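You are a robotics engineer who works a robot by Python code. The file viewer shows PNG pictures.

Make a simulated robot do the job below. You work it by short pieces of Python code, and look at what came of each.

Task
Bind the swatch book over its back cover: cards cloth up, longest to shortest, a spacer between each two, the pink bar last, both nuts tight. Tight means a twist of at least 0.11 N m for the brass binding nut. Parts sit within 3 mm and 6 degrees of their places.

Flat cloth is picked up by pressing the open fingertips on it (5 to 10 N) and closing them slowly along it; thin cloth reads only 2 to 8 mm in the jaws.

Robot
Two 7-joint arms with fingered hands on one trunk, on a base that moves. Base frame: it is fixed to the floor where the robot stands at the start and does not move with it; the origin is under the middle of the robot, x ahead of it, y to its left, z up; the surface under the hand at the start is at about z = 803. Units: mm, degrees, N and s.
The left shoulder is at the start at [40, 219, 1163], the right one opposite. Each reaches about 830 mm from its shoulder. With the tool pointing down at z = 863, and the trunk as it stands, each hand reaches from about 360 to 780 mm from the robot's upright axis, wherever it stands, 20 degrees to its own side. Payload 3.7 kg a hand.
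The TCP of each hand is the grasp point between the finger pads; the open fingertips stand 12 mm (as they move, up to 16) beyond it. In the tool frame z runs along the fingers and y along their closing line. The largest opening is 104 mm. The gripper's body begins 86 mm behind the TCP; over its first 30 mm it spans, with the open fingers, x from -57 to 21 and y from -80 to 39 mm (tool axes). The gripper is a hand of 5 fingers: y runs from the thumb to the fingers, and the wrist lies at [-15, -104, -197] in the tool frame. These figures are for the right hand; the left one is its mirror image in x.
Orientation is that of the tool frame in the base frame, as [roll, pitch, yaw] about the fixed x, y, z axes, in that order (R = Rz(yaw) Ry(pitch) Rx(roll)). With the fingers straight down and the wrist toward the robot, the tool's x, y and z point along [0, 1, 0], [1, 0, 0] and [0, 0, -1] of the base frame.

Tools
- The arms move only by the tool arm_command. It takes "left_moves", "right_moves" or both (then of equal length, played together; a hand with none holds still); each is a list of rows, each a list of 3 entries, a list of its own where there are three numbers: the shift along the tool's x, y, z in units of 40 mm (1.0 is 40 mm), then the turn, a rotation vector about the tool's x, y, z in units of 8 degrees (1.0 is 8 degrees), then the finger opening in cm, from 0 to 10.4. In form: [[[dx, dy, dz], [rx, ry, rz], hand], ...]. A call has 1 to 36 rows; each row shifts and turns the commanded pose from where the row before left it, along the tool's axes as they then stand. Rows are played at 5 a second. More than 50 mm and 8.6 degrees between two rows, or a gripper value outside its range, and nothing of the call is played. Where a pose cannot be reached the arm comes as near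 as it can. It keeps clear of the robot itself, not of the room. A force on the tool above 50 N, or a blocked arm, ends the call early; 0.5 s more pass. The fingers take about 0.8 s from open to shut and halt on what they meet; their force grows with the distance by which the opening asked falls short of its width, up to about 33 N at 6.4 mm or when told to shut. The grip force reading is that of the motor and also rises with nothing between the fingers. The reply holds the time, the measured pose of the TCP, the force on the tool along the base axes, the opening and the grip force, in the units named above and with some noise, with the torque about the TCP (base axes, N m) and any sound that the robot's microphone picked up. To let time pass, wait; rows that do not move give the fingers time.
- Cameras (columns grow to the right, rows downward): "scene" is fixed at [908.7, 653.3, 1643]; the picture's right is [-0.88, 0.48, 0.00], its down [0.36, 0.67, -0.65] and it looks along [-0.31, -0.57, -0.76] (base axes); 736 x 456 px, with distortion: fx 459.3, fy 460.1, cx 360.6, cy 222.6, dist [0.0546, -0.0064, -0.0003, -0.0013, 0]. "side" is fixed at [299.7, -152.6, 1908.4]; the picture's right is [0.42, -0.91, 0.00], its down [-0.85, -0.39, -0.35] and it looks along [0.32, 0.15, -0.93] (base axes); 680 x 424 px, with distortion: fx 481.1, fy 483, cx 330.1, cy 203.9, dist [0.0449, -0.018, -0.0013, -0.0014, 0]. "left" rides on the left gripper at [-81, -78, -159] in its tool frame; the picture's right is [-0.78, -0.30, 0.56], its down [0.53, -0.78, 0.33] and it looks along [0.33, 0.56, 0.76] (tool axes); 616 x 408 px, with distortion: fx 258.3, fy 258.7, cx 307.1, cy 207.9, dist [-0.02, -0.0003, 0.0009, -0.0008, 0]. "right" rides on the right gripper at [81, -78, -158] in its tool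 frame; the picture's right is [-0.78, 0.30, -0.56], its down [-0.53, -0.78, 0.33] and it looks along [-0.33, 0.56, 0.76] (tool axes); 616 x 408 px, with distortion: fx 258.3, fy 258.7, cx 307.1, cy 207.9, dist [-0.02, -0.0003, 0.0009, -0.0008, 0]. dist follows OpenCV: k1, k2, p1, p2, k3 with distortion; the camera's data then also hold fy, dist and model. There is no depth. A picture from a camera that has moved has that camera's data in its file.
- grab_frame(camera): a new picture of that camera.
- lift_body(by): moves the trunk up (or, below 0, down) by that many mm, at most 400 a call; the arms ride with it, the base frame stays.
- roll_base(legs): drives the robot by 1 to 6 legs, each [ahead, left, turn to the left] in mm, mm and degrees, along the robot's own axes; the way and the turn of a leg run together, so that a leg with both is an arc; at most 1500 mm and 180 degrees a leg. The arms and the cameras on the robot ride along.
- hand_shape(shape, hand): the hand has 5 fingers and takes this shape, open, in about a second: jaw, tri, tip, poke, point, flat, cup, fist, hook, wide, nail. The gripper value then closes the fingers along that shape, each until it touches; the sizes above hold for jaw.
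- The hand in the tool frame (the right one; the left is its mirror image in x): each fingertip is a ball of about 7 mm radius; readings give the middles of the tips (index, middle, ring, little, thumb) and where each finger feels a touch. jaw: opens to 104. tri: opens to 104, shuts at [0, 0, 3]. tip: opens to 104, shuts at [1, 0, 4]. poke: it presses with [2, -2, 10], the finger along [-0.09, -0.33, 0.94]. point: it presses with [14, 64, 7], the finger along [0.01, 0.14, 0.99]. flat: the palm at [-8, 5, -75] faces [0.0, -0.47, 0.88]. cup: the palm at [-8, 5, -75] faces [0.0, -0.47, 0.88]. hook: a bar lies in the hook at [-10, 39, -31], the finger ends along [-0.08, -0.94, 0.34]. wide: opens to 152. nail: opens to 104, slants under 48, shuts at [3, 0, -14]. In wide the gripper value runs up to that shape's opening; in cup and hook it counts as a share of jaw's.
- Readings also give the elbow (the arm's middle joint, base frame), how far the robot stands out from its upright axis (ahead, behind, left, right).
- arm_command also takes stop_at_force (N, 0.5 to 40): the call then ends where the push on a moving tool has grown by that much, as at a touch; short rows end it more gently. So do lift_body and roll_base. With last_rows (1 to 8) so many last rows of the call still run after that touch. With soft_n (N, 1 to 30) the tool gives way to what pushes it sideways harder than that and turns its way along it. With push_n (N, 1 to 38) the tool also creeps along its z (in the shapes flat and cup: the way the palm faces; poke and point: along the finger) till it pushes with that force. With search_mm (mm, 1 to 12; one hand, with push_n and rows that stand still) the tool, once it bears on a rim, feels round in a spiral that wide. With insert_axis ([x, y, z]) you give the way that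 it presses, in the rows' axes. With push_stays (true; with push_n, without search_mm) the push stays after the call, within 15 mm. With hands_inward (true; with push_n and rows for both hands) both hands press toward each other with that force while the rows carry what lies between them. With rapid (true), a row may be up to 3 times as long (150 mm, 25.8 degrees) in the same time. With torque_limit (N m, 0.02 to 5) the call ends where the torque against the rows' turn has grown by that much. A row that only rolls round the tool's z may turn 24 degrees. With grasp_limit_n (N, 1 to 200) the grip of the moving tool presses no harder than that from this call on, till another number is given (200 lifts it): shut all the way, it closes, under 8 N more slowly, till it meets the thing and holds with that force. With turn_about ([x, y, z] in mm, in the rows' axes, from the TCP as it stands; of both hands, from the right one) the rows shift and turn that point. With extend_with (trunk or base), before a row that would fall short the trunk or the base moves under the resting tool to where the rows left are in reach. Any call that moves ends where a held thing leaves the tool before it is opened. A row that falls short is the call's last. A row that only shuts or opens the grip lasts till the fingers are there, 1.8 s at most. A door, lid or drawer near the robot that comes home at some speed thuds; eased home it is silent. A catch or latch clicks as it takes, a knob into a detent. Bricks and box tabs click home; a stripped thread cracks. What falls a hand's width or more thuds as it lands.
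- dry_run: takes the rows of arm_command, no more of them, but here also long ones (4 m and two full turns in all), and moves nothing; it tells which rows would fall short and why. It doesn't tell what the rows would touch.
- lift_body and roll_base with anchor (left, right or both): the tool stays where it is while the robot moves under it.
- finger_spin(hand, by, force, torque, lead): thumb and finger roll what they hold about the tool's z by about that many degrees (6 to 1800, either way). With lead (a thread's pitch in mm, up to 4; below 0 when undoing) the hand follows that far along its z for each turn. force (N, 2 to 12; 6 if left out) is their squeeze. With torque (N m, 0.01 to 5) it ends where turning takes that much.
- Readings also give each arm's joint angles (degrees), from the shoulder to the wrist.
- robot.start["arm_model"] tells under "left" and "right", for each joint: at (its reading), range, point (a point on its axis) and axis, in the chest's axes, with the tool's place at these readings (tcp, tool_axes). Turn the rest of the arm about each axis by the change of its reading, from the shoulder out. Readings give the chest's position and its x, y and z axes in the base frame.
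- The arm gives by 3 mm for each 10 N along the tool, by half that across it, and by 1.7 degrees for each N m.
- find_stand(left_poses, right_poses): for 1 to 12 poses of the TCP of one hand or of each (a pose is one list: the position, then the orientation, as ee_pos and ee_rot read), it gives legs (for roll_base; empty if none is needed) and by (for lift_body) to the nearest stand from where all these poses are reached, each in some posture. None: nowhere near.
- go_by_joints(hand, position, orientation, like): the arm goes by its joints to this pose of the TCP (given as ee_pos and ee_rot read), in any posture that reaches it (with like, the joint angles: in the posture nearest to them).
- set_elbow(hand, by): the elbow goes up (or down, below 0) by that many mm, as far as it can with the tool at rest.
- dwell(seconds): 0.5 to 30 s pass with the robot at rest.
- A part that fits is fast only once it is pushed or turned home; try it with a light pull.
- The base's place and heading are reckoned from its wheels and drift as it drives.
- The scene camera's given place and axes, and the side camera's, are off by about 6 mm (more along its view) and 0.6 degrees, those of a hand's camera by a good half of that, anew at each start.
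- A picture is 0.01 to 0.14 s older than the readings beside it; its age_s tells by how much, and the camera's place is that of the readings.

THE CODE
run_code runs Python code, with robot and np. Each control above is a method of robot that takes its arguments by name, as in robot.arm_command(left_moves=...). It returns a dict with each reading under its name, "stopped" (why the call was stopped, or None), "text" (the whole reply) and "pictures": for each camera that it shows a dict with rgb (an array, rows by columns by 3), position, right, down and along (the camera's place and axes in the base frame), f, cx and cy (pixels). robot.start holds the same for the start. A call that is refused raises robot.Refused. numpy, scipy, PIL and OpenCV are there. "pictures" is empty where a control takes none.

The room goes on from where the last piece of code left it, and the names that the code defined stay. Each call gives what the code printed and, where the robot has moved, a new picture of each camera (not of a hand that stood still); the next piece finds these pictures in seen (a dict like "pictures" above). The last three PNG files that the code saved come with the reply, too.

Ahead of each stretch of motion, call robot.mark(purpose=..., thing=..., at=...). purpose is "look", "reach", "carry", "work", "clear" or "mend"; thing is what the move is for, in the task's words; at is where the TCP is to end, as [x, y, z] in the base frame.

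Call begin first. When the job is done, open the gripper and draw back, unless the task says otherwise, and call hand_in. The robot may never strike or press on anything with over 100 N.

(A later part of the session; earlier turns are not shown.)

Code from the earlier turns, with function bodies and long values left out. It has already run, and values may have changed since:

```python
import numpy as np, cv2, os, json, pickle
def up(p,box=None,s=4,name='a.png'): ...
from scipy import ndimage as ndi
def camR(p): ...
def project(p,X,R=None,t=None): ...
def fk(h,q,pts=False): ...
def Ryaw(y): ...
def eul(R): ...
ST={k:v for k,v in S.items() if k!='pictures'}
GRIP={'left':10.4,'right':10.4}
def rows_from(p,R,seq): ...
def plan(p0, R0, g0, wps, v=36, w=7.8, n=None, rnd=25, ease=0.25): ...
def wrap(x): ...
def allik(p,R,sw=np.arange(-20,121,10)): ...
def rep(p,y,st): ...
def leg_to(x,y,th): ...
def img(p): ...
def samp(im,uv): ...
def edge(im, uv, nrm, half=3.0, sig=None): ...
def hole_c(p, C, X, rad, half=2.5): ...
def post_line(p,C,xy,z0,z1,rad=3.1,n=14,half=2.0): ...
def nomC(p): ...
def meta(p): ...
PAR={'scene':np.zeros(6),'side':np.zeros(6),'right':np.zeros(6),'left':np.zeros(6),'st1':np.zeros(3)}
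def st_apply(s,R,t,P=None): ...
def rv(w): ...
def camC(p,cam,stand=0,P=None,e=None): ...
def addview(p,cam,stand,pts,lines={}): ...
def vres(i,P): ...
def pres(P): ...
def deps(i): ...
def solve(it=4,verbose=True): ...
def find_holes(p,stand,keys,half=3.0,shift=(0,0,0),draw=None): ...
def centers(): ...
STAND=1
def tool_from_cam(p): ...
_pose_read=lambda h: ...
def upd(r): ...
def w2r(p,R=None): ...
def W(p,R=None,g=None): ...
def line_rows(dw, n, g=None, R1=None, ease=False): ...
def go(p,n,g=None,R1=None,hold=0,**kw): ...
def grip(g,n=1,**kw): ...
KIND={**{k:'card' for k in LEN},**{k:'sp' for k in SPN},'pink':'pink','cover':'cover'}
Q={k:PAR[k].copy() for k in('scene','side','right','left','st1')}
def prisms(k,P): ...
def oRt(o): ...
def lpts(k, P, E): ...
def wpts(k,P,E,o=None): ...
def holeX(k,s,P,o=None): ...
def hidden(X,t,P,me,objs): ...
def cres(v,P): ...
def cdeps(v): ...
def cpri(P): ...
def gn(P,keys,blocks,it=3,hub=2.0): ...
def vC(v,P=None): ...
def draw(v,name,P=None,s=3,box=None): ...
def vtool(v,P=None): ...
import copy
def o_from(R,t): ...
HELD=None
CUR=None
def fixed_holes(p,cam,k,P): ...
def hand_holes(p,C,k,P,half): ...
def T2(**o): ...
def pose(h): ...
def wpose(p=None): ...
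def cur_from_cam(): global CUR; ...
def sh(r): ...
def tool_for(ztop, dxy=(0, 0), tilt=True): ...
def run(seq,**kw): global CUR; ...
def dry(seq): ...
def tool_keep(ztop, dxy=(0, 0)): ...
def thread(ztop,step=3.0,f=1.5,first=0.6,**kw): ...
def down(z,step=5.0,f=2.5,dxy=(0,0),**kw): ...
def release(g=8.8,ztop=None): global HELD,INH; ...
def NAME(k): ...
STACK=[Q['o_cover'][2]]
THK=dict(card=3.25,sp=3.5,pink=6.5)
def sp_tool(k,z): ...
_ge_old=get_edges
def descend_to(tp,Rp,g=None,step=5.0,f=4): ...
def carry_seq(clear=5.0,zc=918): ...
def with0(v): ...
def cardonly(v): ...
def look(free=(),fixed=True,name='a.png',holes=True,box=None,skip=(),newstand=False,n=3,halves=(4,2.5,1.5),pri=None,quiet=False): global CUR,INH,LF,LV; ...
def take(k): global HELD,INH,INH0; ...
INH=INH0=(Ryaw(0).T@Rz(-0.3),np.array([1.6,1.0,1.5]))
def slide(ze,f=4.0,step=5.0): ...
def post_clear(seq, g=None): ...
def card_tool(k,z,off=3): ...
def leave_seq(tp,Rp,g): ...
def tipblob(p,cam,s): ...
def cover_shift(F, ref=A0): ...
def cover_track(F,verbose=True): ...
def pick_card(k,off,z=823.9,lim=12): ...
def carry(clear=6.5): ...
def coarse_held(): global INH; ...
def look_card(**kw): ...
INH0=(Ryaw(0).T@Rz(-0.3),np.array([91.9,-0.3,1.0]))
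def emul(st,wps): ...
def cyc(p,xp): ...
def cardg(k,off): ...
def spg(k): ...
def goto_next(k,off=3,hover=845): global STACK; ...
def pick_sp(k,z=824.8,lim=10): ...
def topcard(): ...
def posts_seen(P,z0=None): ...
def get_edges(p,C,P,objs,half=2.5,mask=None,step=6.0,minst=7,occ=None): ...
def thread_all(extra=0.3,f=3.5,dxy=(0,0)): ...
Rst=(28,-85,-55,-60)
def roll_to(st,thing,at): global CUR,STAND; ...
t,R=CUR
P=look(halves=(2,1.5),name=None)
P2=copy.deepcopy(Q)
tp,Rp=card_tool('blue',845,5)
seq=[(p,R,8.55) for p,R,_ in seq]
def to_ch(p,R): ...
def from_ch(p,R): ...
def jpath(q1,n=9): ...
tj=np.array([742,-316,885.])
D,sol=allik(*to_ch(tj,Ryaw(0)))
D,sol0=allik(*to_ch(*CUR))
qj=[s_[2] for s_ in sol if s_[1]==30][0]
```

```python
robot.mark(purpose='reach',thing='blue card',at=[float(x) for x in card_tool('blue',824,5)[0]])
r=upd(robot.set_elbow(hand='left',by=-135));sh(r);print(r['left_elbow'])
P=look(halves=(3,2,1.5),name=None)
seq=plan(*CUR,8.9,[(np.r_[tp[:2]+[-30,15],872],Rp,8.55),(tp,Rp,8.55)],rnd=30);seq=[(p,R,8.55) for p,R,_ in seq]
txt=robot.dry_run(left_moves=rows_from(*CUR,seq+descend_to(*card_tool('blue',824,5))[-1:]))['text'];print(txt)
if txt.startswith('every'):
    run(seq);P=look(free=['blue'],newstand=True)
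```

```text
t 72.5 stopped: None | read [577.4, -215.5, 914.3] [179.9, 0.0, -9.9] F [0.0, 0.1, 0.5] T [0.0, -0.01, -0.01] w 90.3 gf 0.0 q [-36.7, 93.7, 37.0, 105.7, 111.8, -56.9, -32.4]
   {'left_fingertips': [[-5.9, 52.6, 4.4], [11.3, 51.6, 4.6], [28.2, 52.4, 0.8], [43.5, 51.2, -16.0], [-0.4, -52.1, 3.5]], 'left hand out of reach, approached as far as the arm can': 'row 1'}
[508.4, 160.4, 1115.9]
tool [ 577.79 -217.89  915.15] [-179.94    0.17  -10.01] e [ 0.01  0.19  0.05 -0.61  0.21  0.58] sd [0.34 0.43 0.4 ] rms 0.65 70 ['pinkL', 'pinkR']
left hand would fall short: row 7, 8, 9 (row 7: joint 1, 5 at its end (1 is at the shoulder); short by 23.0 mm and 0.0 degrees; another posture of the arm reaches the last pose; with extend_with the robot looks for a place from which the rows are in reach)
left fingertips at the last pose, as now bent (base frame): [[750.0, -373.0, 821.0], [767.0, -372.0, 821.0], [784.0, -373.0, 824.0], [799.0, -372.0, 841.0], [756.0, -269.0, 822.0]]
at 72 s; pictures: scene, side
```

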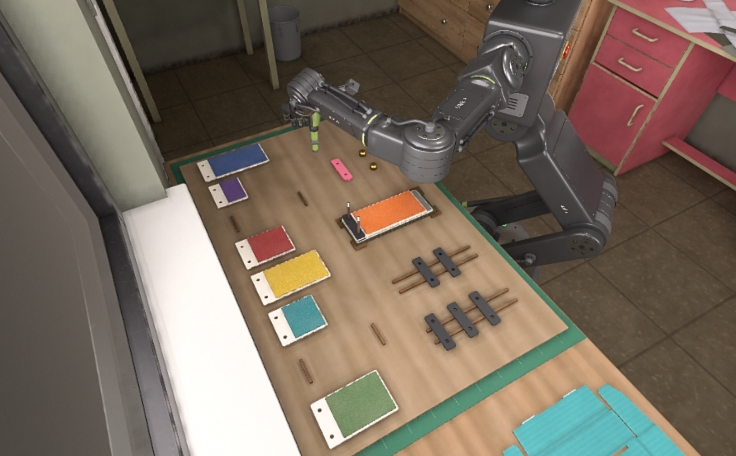

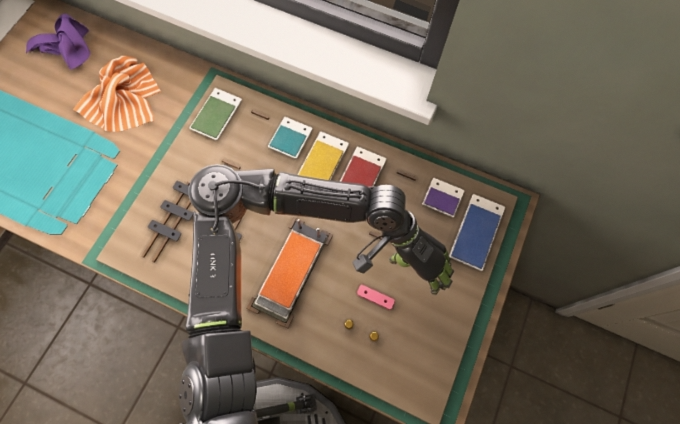

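```python
for tj in ([605,-235,915.],[635,-252,915.]):
    D,sol=allik(*to_ch(np.array(tj),Ryaw(-6)),sw=np.array([-10,-5,0]))
    for s_ in sol:
        print(tj,s_[1],s_[2].round());jpath(s_[2],5)
```

```text
[605, -235, 915.0] -10 [ 49.  81. -42.  99. 102. -66. -27.]
   [ 576. -217.  916.] [180.   0. -10.] elbow z 1114.0
   [ 595. -202.  916.] [180.   0.  -6.] elbow z 1101.0
   [ 604. -201.  912.] [179.   1.  -4.] elbow z 1084.0
   [ 605. -214.  910.] [179.   1.  -4.] elbow z 1071.0
   [ 605. -235.  915.] [180.  -0.  -6.] elbow z 1068.0
[605, -235, 915.0] -5 [ 70.  83. -66.  99. 105. -62. -28.]
   [ 576. -217.  916.] [180.   0. -10.] elbow z 1114.0
   [ 594. -204.  914.] [179.   0.  -6.] elbow z 1104.0
   [ 601. -205.  910.] [179.   1.  -4.] elbow z 1090.0
   [ 602. -218.  908.] [179.   2.  -5.] elbow z 1082.0
   [ 605. -235.  915.] [180.  -0.  -6.] elbow z 1087.0
[605, -235, 915.0] 0 [ 102.   83. -100.   99.  109.  -58.  -30.]
   [ 576. -217.  916.] [180.   0. -10.] elbow z 1114.0
   [ 592. -204.  912.] [179.   1.  -6.] elbow z 1104.0
   [ 596. -210.  905.] [178.   3.  -5.] elbow z 1092.0
   [ 596. -226.  905.] [178.   3.  -5.] elbow z 1090.0
   [ 605. -235.  915.] [180.  -0.  -6.] elbow z 1106.0
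[635, -252, 915.0] -10 [ 65.  77. -57.  90. 103. -66. -32.]
   [ 576. -217.  916.] [180.   0. -10.] elbow z 1114.0
   [ 607. -199.  913.] [179.   1.  -5.] elbow z 1096.0
   [ 622. -201.  905.] [178.   2.  -2.] elbow z 1074.0
   [ 628. -224.  902.] [178.   2.  -3.] elbow z 1062.0
   [ 635. -252.  915.] [180.  -0.  -6.] elbow z 1071.0
[635, -252, 915.0] -5 [ 80.  78. -75.  90. 107. -63. -33.]
   [ 576. -217.  916.] [180.   0. -10.] elbow z 1114.0
   [ 605. -200.  911.] [179.   1.  -5.] elbow z 1097.0
   [ 617. -206.  901.] [177.   3.  -3.] elbow z 1078.0
   [ 623. -229.  900.] [178.   3.  -4.] elbow z 1072.0
   [ 635. -252.  915.] [180.  -0.  -6.] elbow z 1088.0
[635, -252, 915.0] 0 [ 97.  78. -95.  90. 111. -59. -34.]
   [ 576. -217.  916.] [180.   0. -10.] elbow z 1114.0
   [ 602. -202.  908.] [178.   2.  -5.] elbow z 1098.0
   [ 611. -212.  897.] [177.   4.  -3.] elbow z 1079.0
   [ 616. -237.  896.] [177.   4.  -5.] elbow z 1079.0
   [ 635. -252.  915.] [180.  -0.  -6.] elbow z 1106.0
at 72 s; pictures: none, as the robot has not moved
```

```python
pj,Rj=w2r([635,-252,915.],Ryaw(-6))
r=upd(robot.go_by_joints(hand='left',position=[float(x) for x in pj],orientation=[float(x) for x in eul(Rj)],like=[80,78,-75,90,107,-63,-33]));sh(r);print(r['left_elbow'])
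cur_from_cam();P=look(halves=(4,2,1.5),name=None)
seq=plan(*CUR,8.9,[(np.r_[tp[:2]+[-30,15],872],Rp,8.55),(tp,Rp,8.55)],rnd=30);seq=[(p,R,8.55) for p,R,_ in seq]
txt=robot.dry_run(left_moves=rows_from(*CUR,seq+descend_to(*card_tool('blue',824,5))[-1:]))['text'];print(txt)
if txt.startswith('every'):
    run(seq);P=look(newstand=True)
```

```text
t 76.6 stopped: None | read [635.1, -248.3, 915.0] [179.8, 0.3, -5.5] F [-0.2, -0.2, -0.3] T [0.0, 0.0, 0.02] w 90.3 gf 0.2 q [75.8, 78.6, -70.4, 90.7, 106.4, -63.4, -32.3]
   {'left_fingertips': [[-5.9, 52.6, 4.4], [11.3, 51.6, 4.6], [28.2, 52.4, 0.8], [43.5, 51.2, -16.0], [-0.4, -52.1, 3.5]]}
[523.4, 115.9, 1086.8]
tool [ 634.46 -251.04  915.2 ] [179.83   0.17  -5.62] e [ 0.01 -0.06  0.06 -1.31 -0.94  0.71] sd [0.32 0.39 0.23] rms 0.45 80 ['pinkL', 'pinkR']
every row is in reach
left fingertips at the last pose, as now bent (base frame): [[751.0, -372.0, 820.0], [768.0, -371.0, 820.0], [784.0, -373.0, 823.0], [799.0, -373.0, 840.0], [757.0, -268.0, 821.0]]
t 78.2 stopped: None | read [756.2, -320.0, 844.9] [-179.8, -0.1, -0.3] F [-0.5, 0.8, 0.5] T [-0.01, 0.02, 0.01] w 85.2 gf 0.0 q [75.2, 50.9, -67.8, 39.8, 104.9, -65.7, -54.4]
   {'left_fingertips': [[-5.8, 50.2, 4.0], [11.6, 48.9, 3.9], [27.9, 51.5, 1.1], [43.1, 48.5, -14.8], [0.4, -50.6, 2.7]]}
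stand [-0.75 -4.37  0.01]
tool [ 755.73 -324.15  844.96] [-179.66   -0.1    -0.24] e [-0.01  0.05  0.    0.    0.    1.69] sd [0.8 0.8 0.3] rms 0.47 76 []
at 78 s; pictures: scene, left, side, a.png
```

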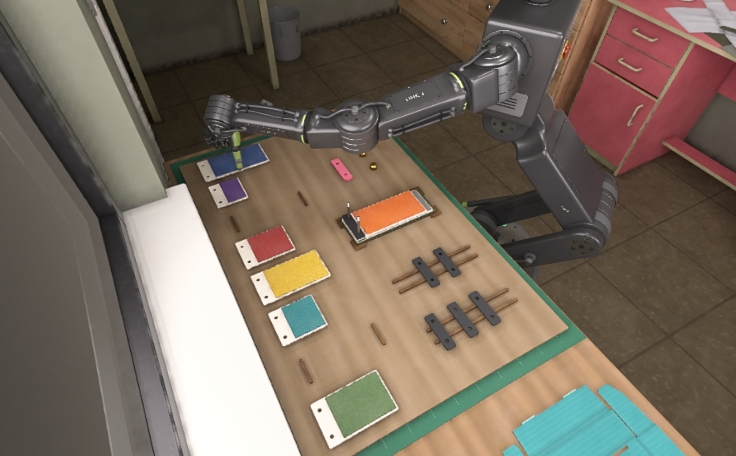

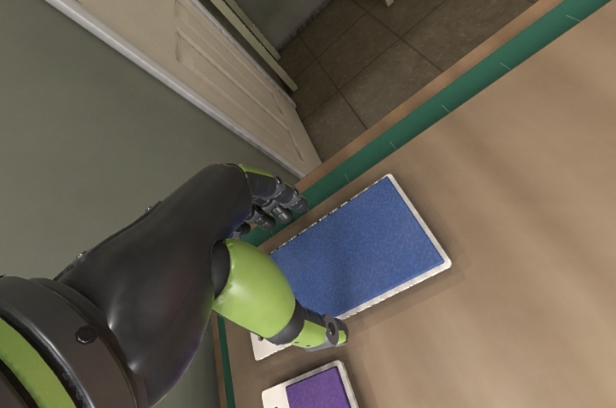

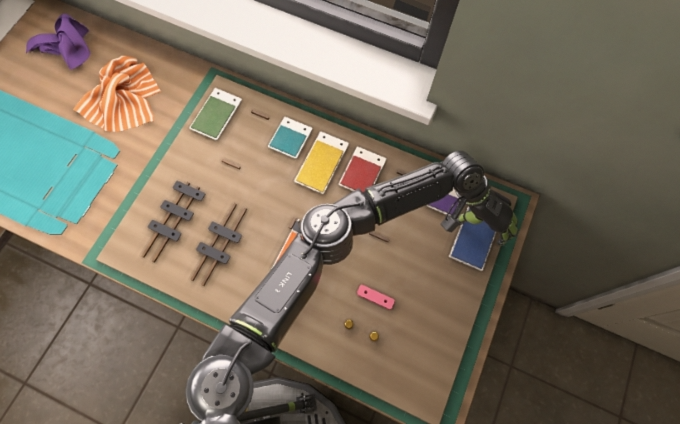

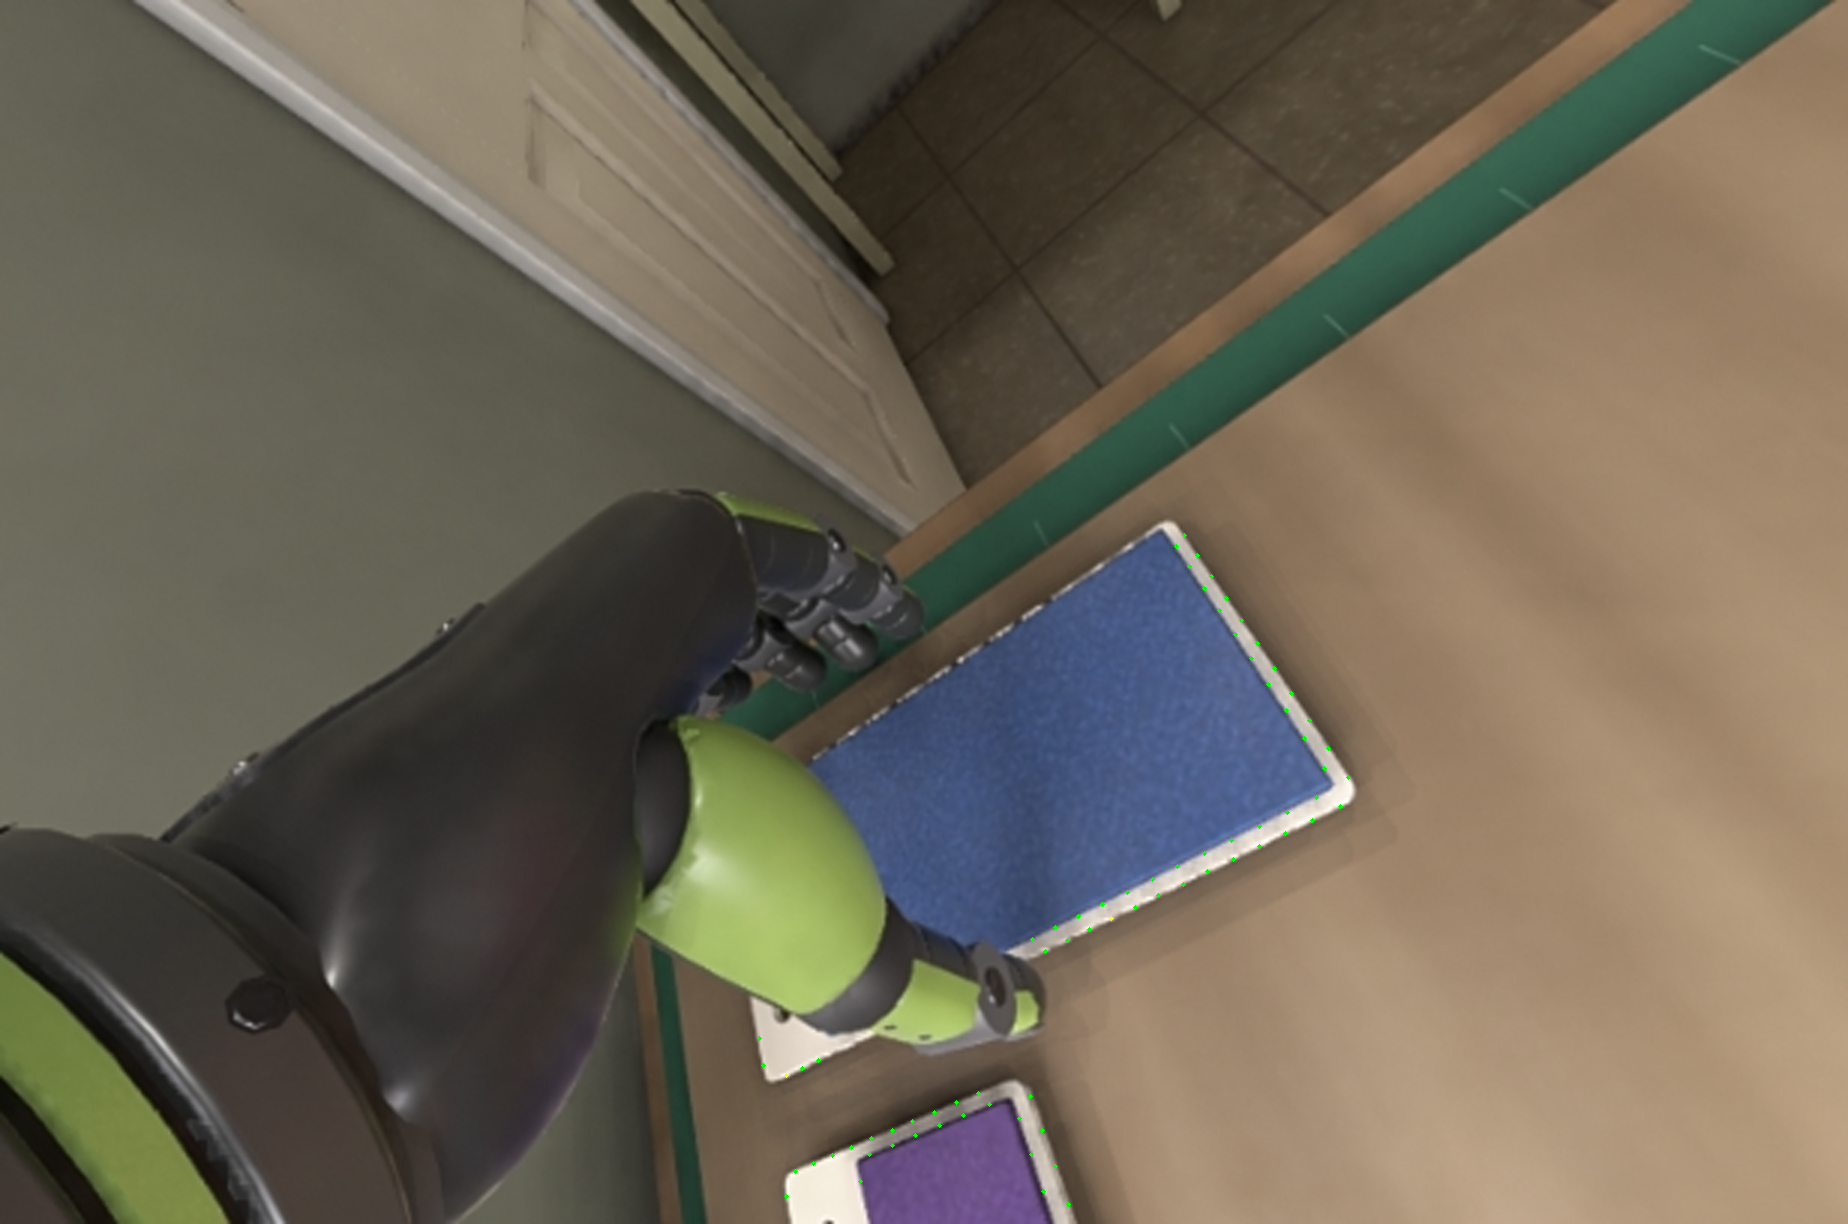

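```python
Q['st2'][:]=[-0.6,-3.8,-0.08]
P=look(name=None)
def safe_carry(clear):
    seq=carry_seq(clear);txt=robot.dry_run(left_moves=rows_from(*CUR,seq+[(*tool_keep(STACK[-1]+3),GRIP['left'])]))['text'].split('left fingertips')[0].strip();print(txt)
    if not txt.startswith('every'): return False
    carry(clear);return True
def take_card(k):
    # level at the height it lay at, whatever the fit's tilt
    global INH,INH0
    o=Q['o_'+k].copy();o[2]=823.3;o[4:]=0;R,t=oRt(o);INH=INH0=(CUR[1].T@R,CUR[1].T@(t-CUR[0]))
if pick_card('blue',5):
    take_card('blue')
    if safe_carry(9):
        P=look_card(free=[topcard()],box=(160,110,520,408));up(LF['scene'],(310,160,450,260),8,'b.png')
```

```text
tool [ 755.72 -324.14  844.98] [-179.69   -0.1    -0.25] e [-0.03  0.04  0.07  0.22 -0.28  1.66] sd [0.33 0.36 0.29] rms 0.47 76 []
t 79.8 stopped: None | read [756.3, -318.8, 824.0] [179.8, 0.0, 0.1] F [-0.6, -0.4, 1.3] T [-0.03, -0.01, -0.02] w 85.2 gf 0.1 q [73.9, 51.1, -70.9, 39.4, 108.8, -62.6, -56.0]
   {'left_fingertips': [[-5.8, 50.2, 4.0], [11.6, 48.9, 3.9], [27.9, 51.5, 1.1], [43.1, 48.5, -14.8], [0.4, -50.6, 2.7]], 'left_touch': [None, [7.9, 49.8, 11.7], None, None, None]}
tool [ 755.25 -321.9   824.5 ] [179.8    0.07   0.26] e [-0.07  0.06  0.12  0.22 -0.95  0.83] sd [0.29 0.34 0.27] rms 0.48 75 []
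t 80.8 stopped: None | read [756.2, -318.5, 824.0] [179.8, 0.0, 0.1] F [-0.6, 0.7, 1.1] T [0.02, 0.01, 0.02] w 78.8 gf 12.1 q [73.9, 51.1, -70.9, 39.4, 108.8, -62.6, -56.0]
   {'left_mean force': [-0.18, -0.28, 0.78], 'left_fingertips': [[-6.8, 45.4, 4.3], [10.8, 46.4, 3.5], [27.8, 46.2, -0.2], [41.8, 40.1, -12.4], [0.5, -45.0, 4.0]], 'left_touch': [[-6.3, 40.7, 4.6], [10.1, 41.1, 4.8], [29.2, 40.2, 0.4], None, [0.0, -39.1, 4.2]]}
tool [ 755.69 -321.55  823.74] [179.84  -0.02   0.19] e [-0.06 -0.04  0.05  0.62 -0.8   0.  ] sd [0.33 0.37 0.41] rms 0.36 76 []
   scene ['blueL'] [ 0.03 -0.07]
   blue [ 836.66 -321.42  823.28    0.67    0.1     0.05] +- [0.24 0.18 0.3  0.14 0.38 0.44] n 51 | to posts [ 245.36 -356.52    0.73]
in hand [80.97  0.14  0.49]
every row is in reach
t 85.6 stopped: None | read [509.6, 39.5, 902.8] [179.9, -0.1, -0.6] F [0.6, -0.6, -0.4] T [-0.02, 0.02, 0.01] w 78.0 gf 12.5 q [78.7, 137.8, -87.4, 122.8, 126.7, -60.0, -61.7]
   {'left_fingertips': [[-6.8, 45.4, 4.3], [10.8, 46.4, 3.5], [27.3, 45.1, 0.1], [41.8, 40.1, -12.4], [-0.1, -44.7, 3.0]], 'left_touch': [[-6.6, 40.3, 4.1], [11.1, 40.4, 4.8], [27.5, 40.1, 1.3], None, [-0.1, -40.3, 4.2]]}
coarse [(3924.3, 0.0, 0.0, 0.8, 1.0), (3909.3, 0.5, -0.5, 0.8, 1.0)]
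tool [511.31  37.62 902.92] [179.95  -0.02  -0.69] e [ 0.08 -0.01 -0.06  1.03  1.15 -0.88] sd [0.35 0.31 0.33] rms 0.61 136 []
   scene ['blueL', 'blueR'] [ 0.16 -0.13 -0.01 -0.07]
   side ['blueR'] [ 0.01 -0.15]
   orange [591.25  37.35 825.45  -0.56   0.     0.  ] +- [0.16 0.33 1.72 0.12 0.05 0.05] n 30 | to posts [-0.05  2.25 -0.5 ]
   blue [592.82  36.73 901.94  -0.39   0.25   0.7 ] +- [0.14 0.18 0.27 0.1  0.38 0.41] n 51 | to posts [ 1.52  1.63 -0.33]
   in hand [81.52 -0.09  1.01] [0.3  0.27 0.75]
at 86 s; pictures: scene, left, side, a.png, b.png
```

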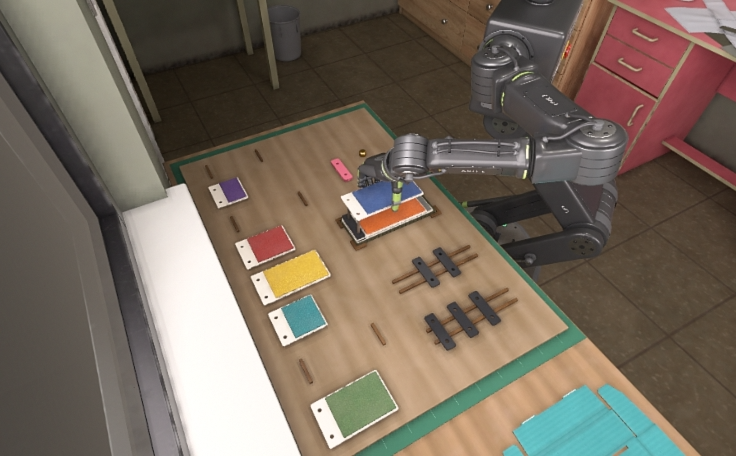

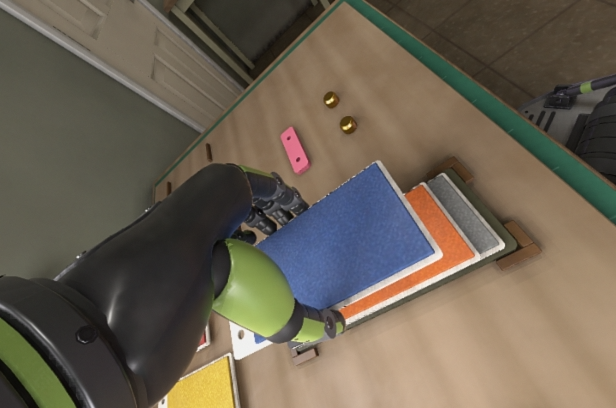

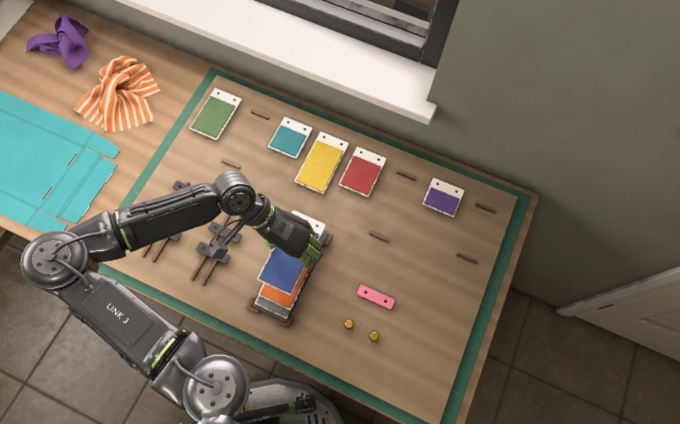

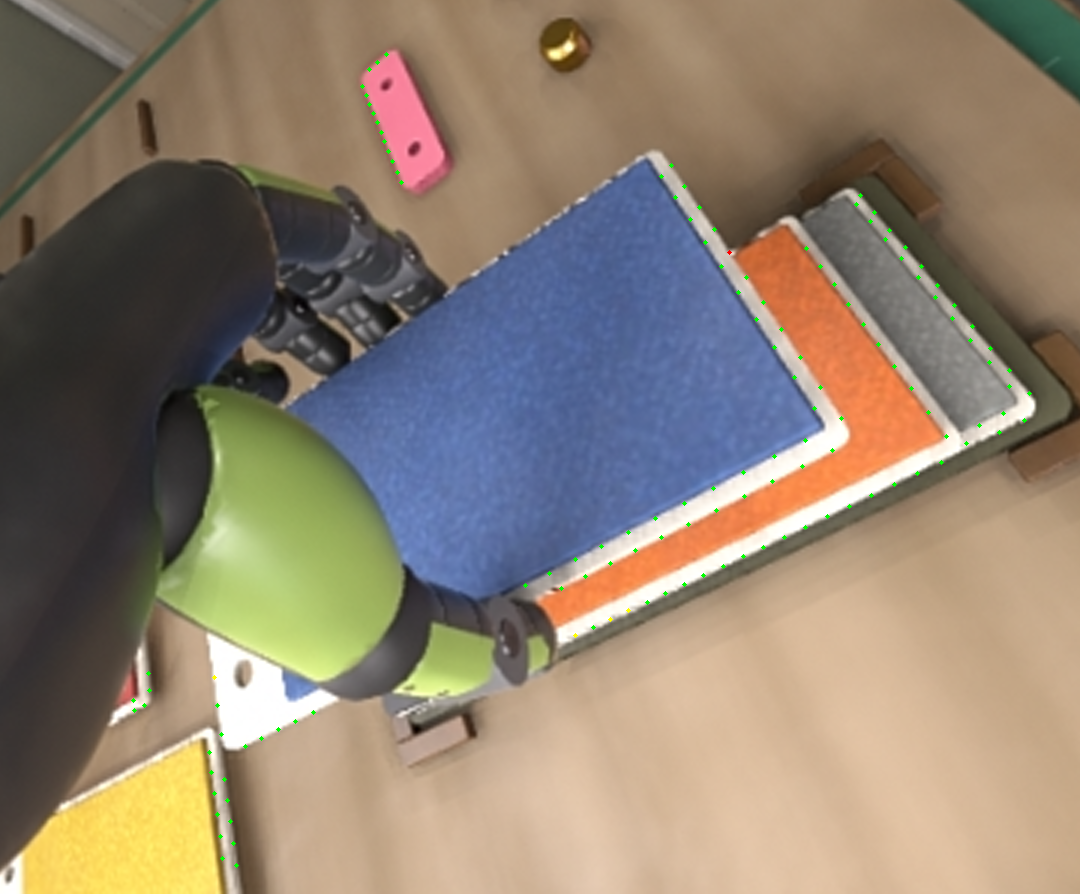

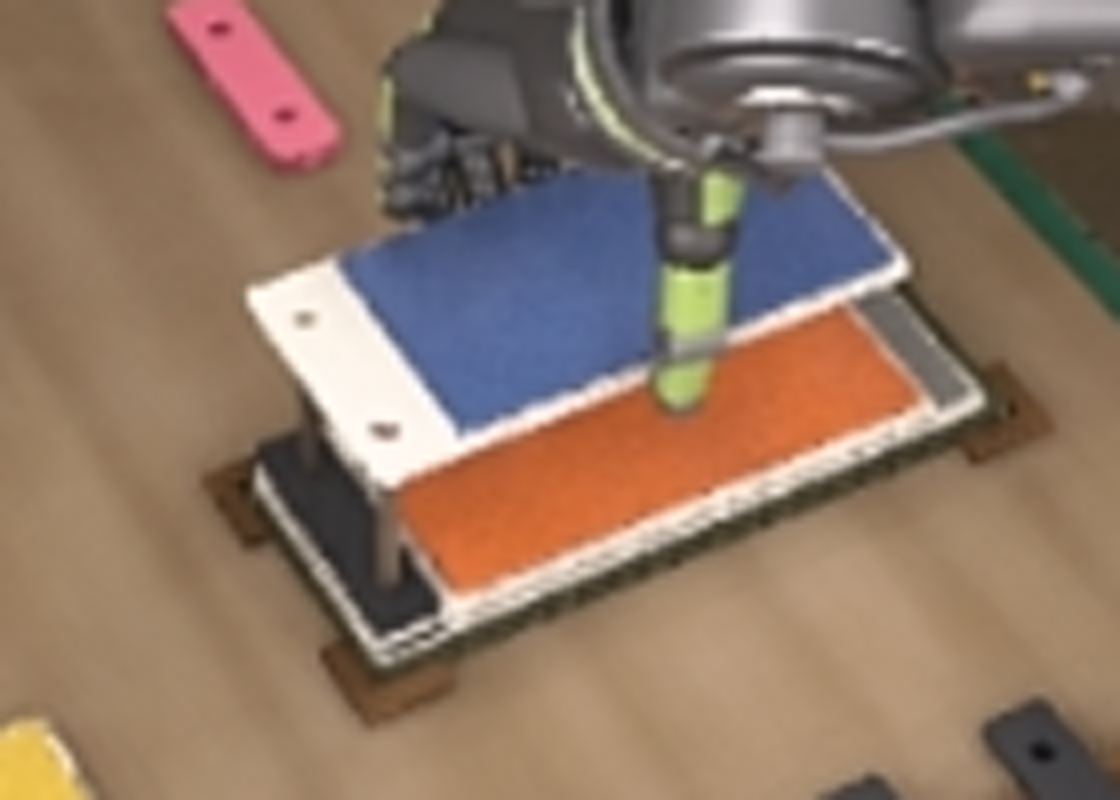

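```python
def edge_pol(im,uv,nrm,half,pol):
    s=np.arange(-half-1,half+1.01,0.125);pr=samp(im,uv[:,None,:]+nrm[:,None,:]*s[None,:,None])
    d=ndi.gaussian_filter1d(pr,4,axis=1,order=1)*8;g=np.linalg.norm(d,axis=2)*(d.sum(2)*pol>0)
    wgt=np.exp(-0.5*(s/half)**2)*(np.abs(s)<=half);i=np.argmax(g*wgt,1);off=np.zeros(len(uv));st=np.zeros(len(uv))
    for k in range(len(uv)):
        j=i[k]
        while 0<j<len(s)-1 and (g[k,j+1]>g[k,j] or g[k,j-1]>g[k,j]): j+=1 if g[k,j+1]>g[k,j-1] else -1
        a=max(j-8,0);b=min(j+9,len(s));w=np.clip(g[k,a:b]-0.5*g[k,j],0,None)+1e-9
        off[k]=(w*s[a:b]).sum()/w.sum();st[k]=g[k,j]
    return off,st
_ge_oldest=_ge_old
def _ge_old(p,C,P,objs,half=2.5,mask=None,step=6.0,minst=7,occ=None):
    occ=occ or objs;out=_ge_oldest(p,C,P,[k for k in objs if KIND[k]!='card'],half,mask,step,minst,occ);im=img(p);H_,W_=im.shape[:2]
    for k in objs:
        if KIND[k]!='card': continue
        R,o=oRt(P['o_'+k]);tl=(C[1]-o)@R;EE=[];UU=[];NN=[]
        for j,(x0,x1,hw,z0,z1) in enumerate(prisms(k,P)):
            cr=4.5;nx=max(int((x1-x0-2*cr)/step),3);ny=max(int((2*hw-2*cr)/step),3);a=np.linspace(cr/(x1-x0),1-cr/(x1-x0),nx);b=np.linspace(-1+cr/hw,1-cr/hw,ny)
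            for E,vis,d,ow in ((np.c_[0*a+j,a,0*a+1],tl[1]>hw,(0,.002,0,0),(0,0,.01,0)),(np.c_[0*a+j,a,0*a-1],tl[1]<-hw,(0,.002,0,0),(0,0,-.01,0)),(np.c_[0*b+j,0*b,b],tl[0]<x0,(0,0,.002,0),(0,-.002,0,0)),(np.c_[0*b+j,0*b+1,b],tl[0]>x1,(0,0,.002,0),(0,.002,0,0))):
                E=np.c_[E,np.full(len(E),0. if vis else 1.)];X=wpts(k,P,E);Xc=(X-C[1])@C[0]
                ok=(Xc[:,2]>40)&(np.hypot(Xc[:,0],Xc[:,1])<1.6*Xc[:,2])
                if not ok.any(): continue
                uv=project(p,X,*C);tg=project(p,wpts(k,P,E+d),*C)-uv;tg/=np.linalg.norm(tg,axis=1,keepdims=True);n=np.c_[-tg[:,1],tg[:,0]]
                n*=np.sign(((project(p,wpts(k,P,E+ow),*C)-uv)*n).sum(1))[:,None]
                ok&=(uv[:,0]>4)&(uv[:,0]<W_-5)&(uv[:,1]>4)&(uv[:,1]<H_-5)&~hidden(X,C[1],P,(k,j),occ)
                if not(E[0,1]==1 and E[-1,1]==1):
                    E2=E.copy();E2[:,0]=1-j;X2=wpts(k,P,E2);tt=X[-1]-X[0];tt/=np.linalg.norm(tt);X2=X2-np.outer((X2-X)@tt,tt)
                    ok&=np.abs(((project(p,X2,*C)-uv)*n).sum(1))>2.2
                if mask is not None: ok[ok]&=mask[np.round(uv[ok,1]).astype(int),np.round(uv[ok,0]).astype(int)]==0
                if ok.sum()==0: continue
                off,st=edge_pol(im,uv[ok],n[ok],half,1 if j else -1);g=(st>15)&(np.abs(off)<half+.5)
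                EE.append(E[ok][g]);UU.append((uv[ok]+n[ok]*off[:,None])[g]);NN.append(n[ok][g])
        if EE and sum(map(len,EE)): out[k]=(np.vstack(EE),np.vstack(UU),np.vstack(NN))
    return out
Q['o_orange'][:]=[591.33,35.23,830.9,-0.23,0,0]
P=look(box=(160,110,520,408))
for c in ('scene','side'): print(c,[post_line(LF[c],camC(LF[c],c,0,Q),holeX('cover',s,Q)[:2],845,865,rad=2.85,half=1.2)[1].round(2) for s in 'LR'])
```

```text
tool [511.12  38.16 902.95] [179.97  -0.06  -0.62] e [ 0.1  -0.05  0.01  0.62  1.54 -0.89] sd [0.33 0.29 0.34] rms 0.47 146 []
   scene ['blueL', 'blueR'] [ 0.35 -0.04  0.16 -0.02]
   side ['blueR'] [-0.24 -0.23]
   blue [592.65  37.28 902.15  -0.33   0.06   0.53] +- [0.13 0.17 0.27 0.1  0.38 0.4 ] n 51 | to posts [ 1.35  2.18 -0.27]
   in hand [81.54  0.    0.89] [0.29 0.12 0.56]
scene [array([591.22,  59.18]), array([590.29,  11.57])]
side [array([591.82,  58.45]), array([590.82,  11.88])]
at 86 s; pictures: a.png
```

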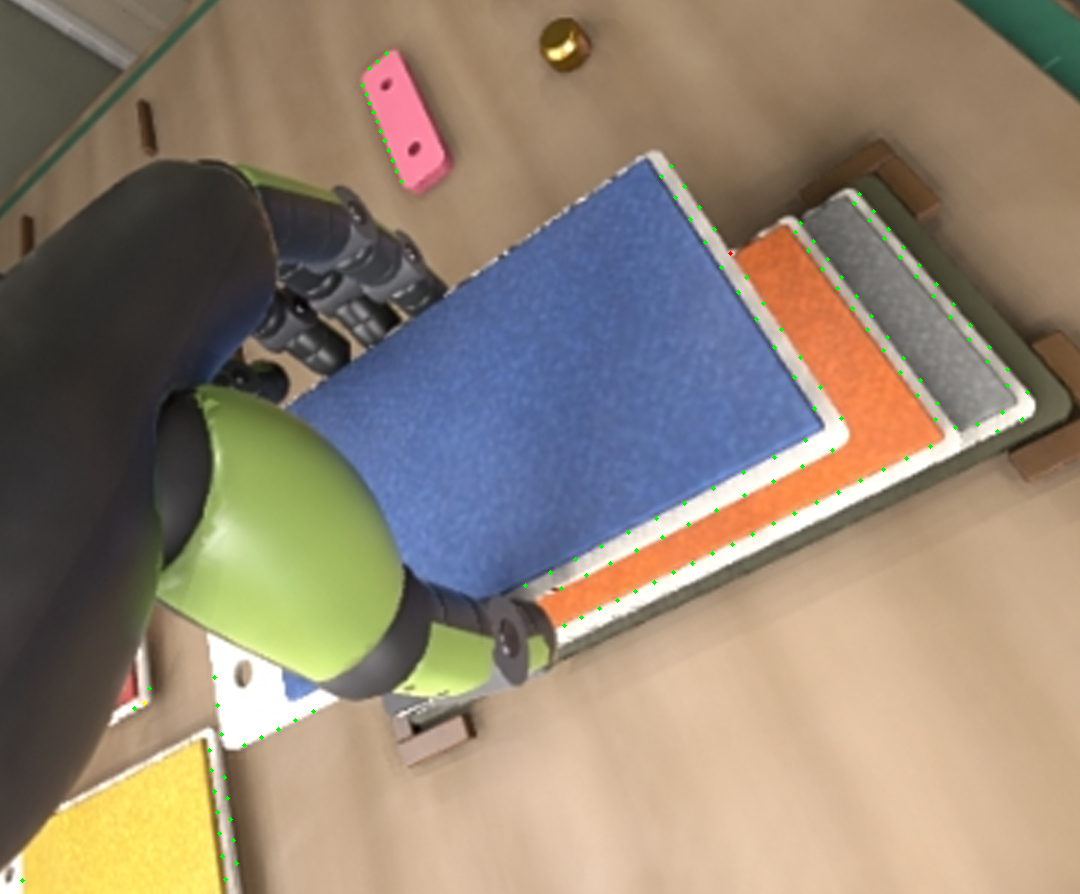

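```python
def thread_card(dxy=(0,0)):
    z0=Q['o_'+HELD][2];g=GRIP['left'];ztop=max(882.0,STACK[-1]+THK['card']);pit=Q['o_'+HELD][4]
    zs=np.r_[z0-1,np.linspace(z0-1,ztop,int(np.ceil((z0-1-ztop)/3.5))+1)[1:]]
    r=run([(*tool_keep(z,dxy),g) for z in zs],stop_at_force=2.5)
    P=look_card(fixed=False,box=(160,110,520,408));o=Q['o_'+HELD]
    ok=r['stopped'] is None and abs(o[4]-pit)<1.0 and o[2]<885
    if not ok: print('CHECK threading');up(LF['scene'],(310,160,450,260),8,'b.png');return False
    d=np.clip(o[:2]-Q['o_cover'][:2],-.6,.6)*0.6;z0=o[2];ze=STACK[-1]+THK['card']-0.2
    zs=np.linspace(z0,ze,max(int(np.ceil((z0-ze)/5)),1)+1)[1:]
    r=run([(*tool_keep(z,d),g) for z in zs],stop_at_force=3)
    P=look_card(fixed=False,box=(160,110,520,408));up(LF['scene'],(310,160,450,260),8,'b.png');print('expected top',STACK[-1]+THK['card']);return True
thread_card((0,0.15))
```

```text
t 87.4 stopped: None | read [510.1, 37.0, 883.3] [179.8, -0.1, -0.4] F [-0.9, -0.4, -0.1] T [0.0, 0.0, 0.02] w 78.1 gf 12.4 q [79.2, 137.0, -91.6, 123.2, 124.8, -56.5, -62.4]
   {'left_fingertips': [[-6.8, 45.4, 4.3], [10.8, 46.4, 3.5], [27.3, 45.1, 0.1], [41.7, 40.8, -12.0], [-0.1, -44.7, 3.0]], 'left_touch': [[-6.9, 39.7, 4.0], [11.4, 39.7, 4.3], [28.5, 40.8, 1.1], None, [-0.2, -40.1, 3.3]]}
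coarse [(3926.6, -0.5, 0.5, 0.8, 0.0), (3890.1, -1.0, 0.5, 0.0, 0.0)]
tool [509.91  35.31 882.2 ] [179.82  -0.26  -0.2 ] e [-0.02 -0.08  0.11  1.11  0.51 -0.22] sd [0.36 0.24 0.37] rms 0.41 142 ['pinkL']
   blue [591.    35.57 882.24   0.5   -0.28   0.21] +- [0.14 0.19 0.39 0.11 0.39 0.54] n 52 | to posts [-0.3   0.47  0.56]
   in hand [81.09 -0.54  0.32] [ 0.7  -0.03  0.39]
t 89.6 stopped: None | read [509.9, 37.8, 838.3] [179.7, 0.0, -0.8] F [-0.4, 0.3, 0.2] T [0.0, 0.04, 0.02] w 77.0 gf 12.0 q [80.8, 134.7, -101.1, 121.6, 121.9, -50.9, -66.5]
   {'left_fingertips': [[-6.8, 45.4, 4.3], [10.8, 45.2, 4.0], [27.2, 44.6, 0.4], [41.7, 40.8, -12.0], [-0.1, -44.7, 3.0]], 'left_touch': [[-6.1, 40.0, 3.0], [10.1, 40.4, 2.8], [26.4, 40.2, 1.3], None, [-0.5, -39.8, 3.1]]}
coarse [(3738.0, -0.5, 0.0, 0.0, 0.0), (3731.2, 0.0, 0.0, 0.0, 1.0)]
tool [509.98  35.45 837.84] [179.91  -0.03  -0.78] e [ 0.01  0.02 -0.09  0.02  1.54  0.27] sd [0.2  0.17 0.26] rms 0.46 118 ['pinkL']
   blue [591.43  34.51 837.87  -0.22  -0.37   0.07] +- [0.11 0.23 0.45 0.13 0.46 0.55] n 39 | to posts [ 0.13 -0.59 -0.16]
   in hand [81.45 -0.17  0.01] [ 0.56 -0.34  0.16]
expected top 837.5
at 90 s; pictures: scene, left, side, a.png, b.png
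```

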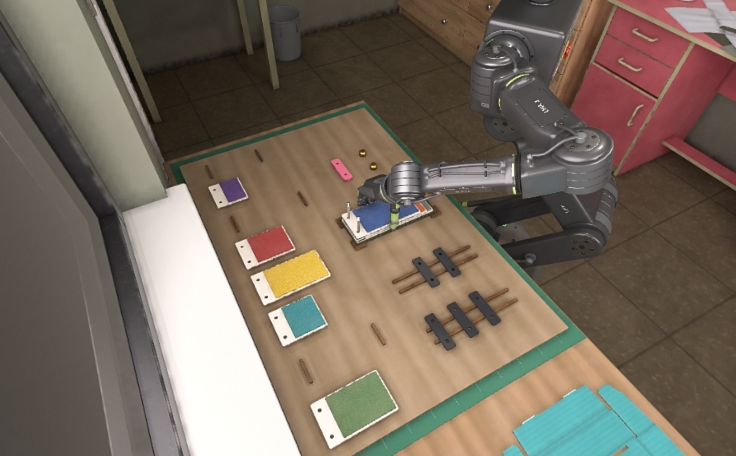

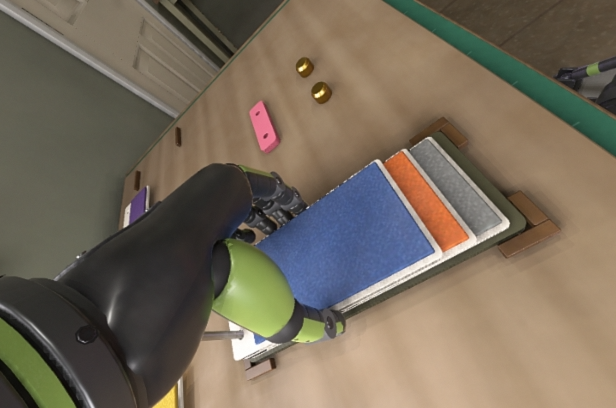

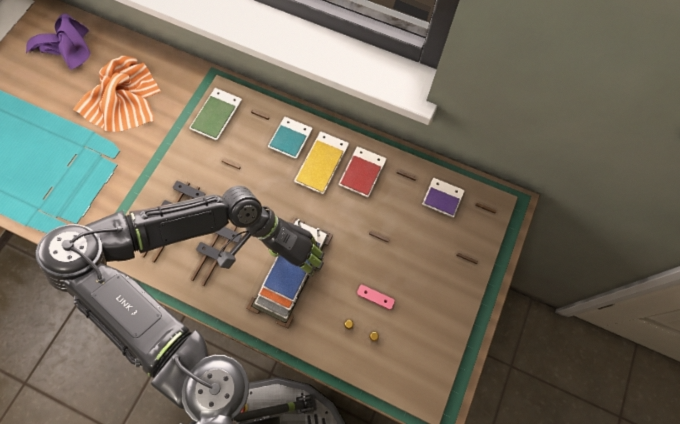

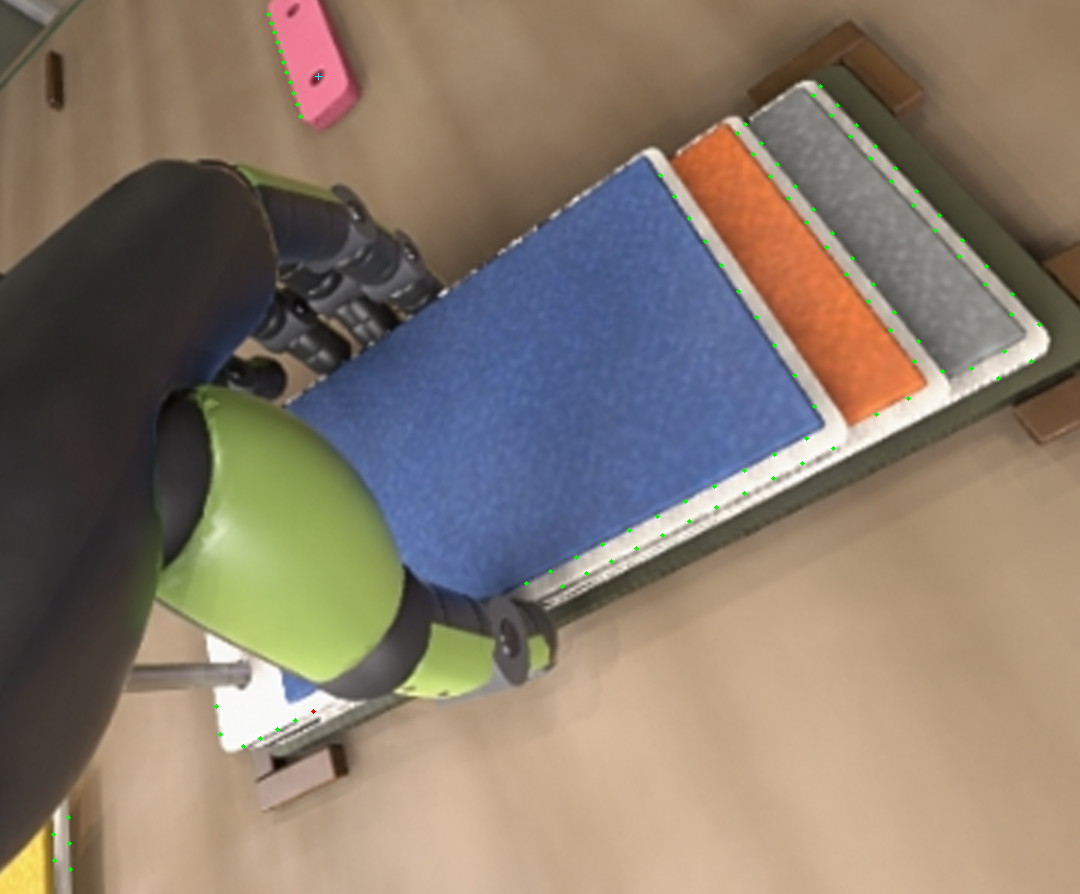

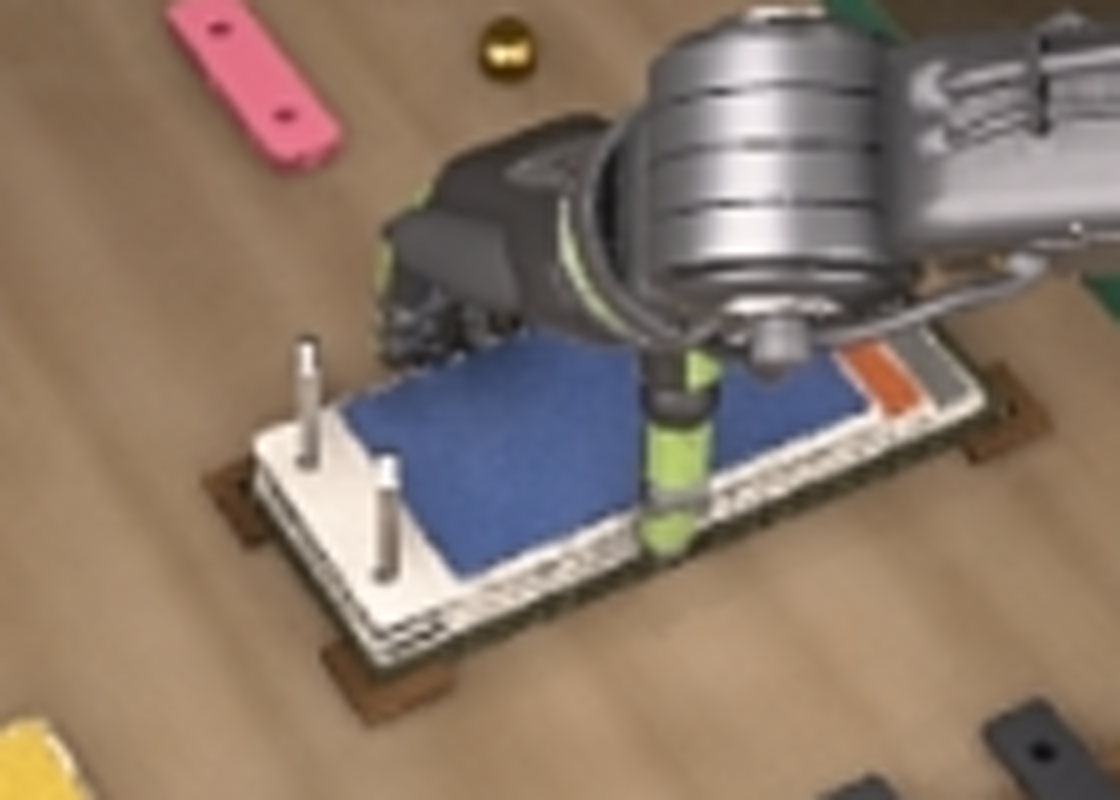

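```python
for st in((28,193,-55,-60),(28,200,-58,-60),(28,205,-60,-60)):
    s0=[([515,310,875],0)]
    print(st,emul(st,s0+spg('o2')+cardg('yellow',4)+spg('i1')+cardg('green',12)[:4]))
    print([rep(p,y,st) for p,y in (cardg('green',12)[1],cardg('red',12)[1],cardg('teal',6)[1],spg('i1')[0],spg('o2')[0],spg('o2')[1])])
```

```text
(28, 193, -55, -60) left hand would fall short: row 9 (row 9: joint 1, 5 at its end (1 is at the shoulder); short by 9.0 mm and 0.0 degrees; another posture of the arm reaches the last pose; with extend_with the robot looks for a place from which the rows are in reach)
['D599 m29 sw-20..120', 'D605 m48 sw-20..30', 'D586 m41 sw-20..120', 'D246 m7 sw-20..70', 'D292 m3 sw80..90', 'D301 m10 sw-20..80']
(28, 200, -58, -60) left hand would fall short: row 2 (row 2: joint 2, 5 at its end (1 is at the shoulder); short by 20.0 mm and 0.0 degrees; another posture of the arm reaches the last pose; with extend_with the robot looks for a place from which the rows are in reach)
['D595 m29 sw-20..120', 'D600 m49 sw-20..30', 'D582 m41 sw-20..120', 'D241 m6 sw-20..70', 'D290 --', 'D299 m10 sw40..80']
(28, 205, -60, -60) left hand would fall short: row 2, 4 (row 2: joint 2, 5 at its end (1 is at the shoulder); short by 25.0 mm and 2.0 degrees; another posture of the arm reaches the last pose; with extend_with the robot looks for a place from which the rows are in reach)
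['D593 m27 sw-20..120', 'D596 m50 sw-20..30', 'D579 m41 sw-20..120', 'D239 m5 sw-20..70', 'D289 --', 'D298 m10 sw50..80']
at 90 s; pictures: scene, side
```

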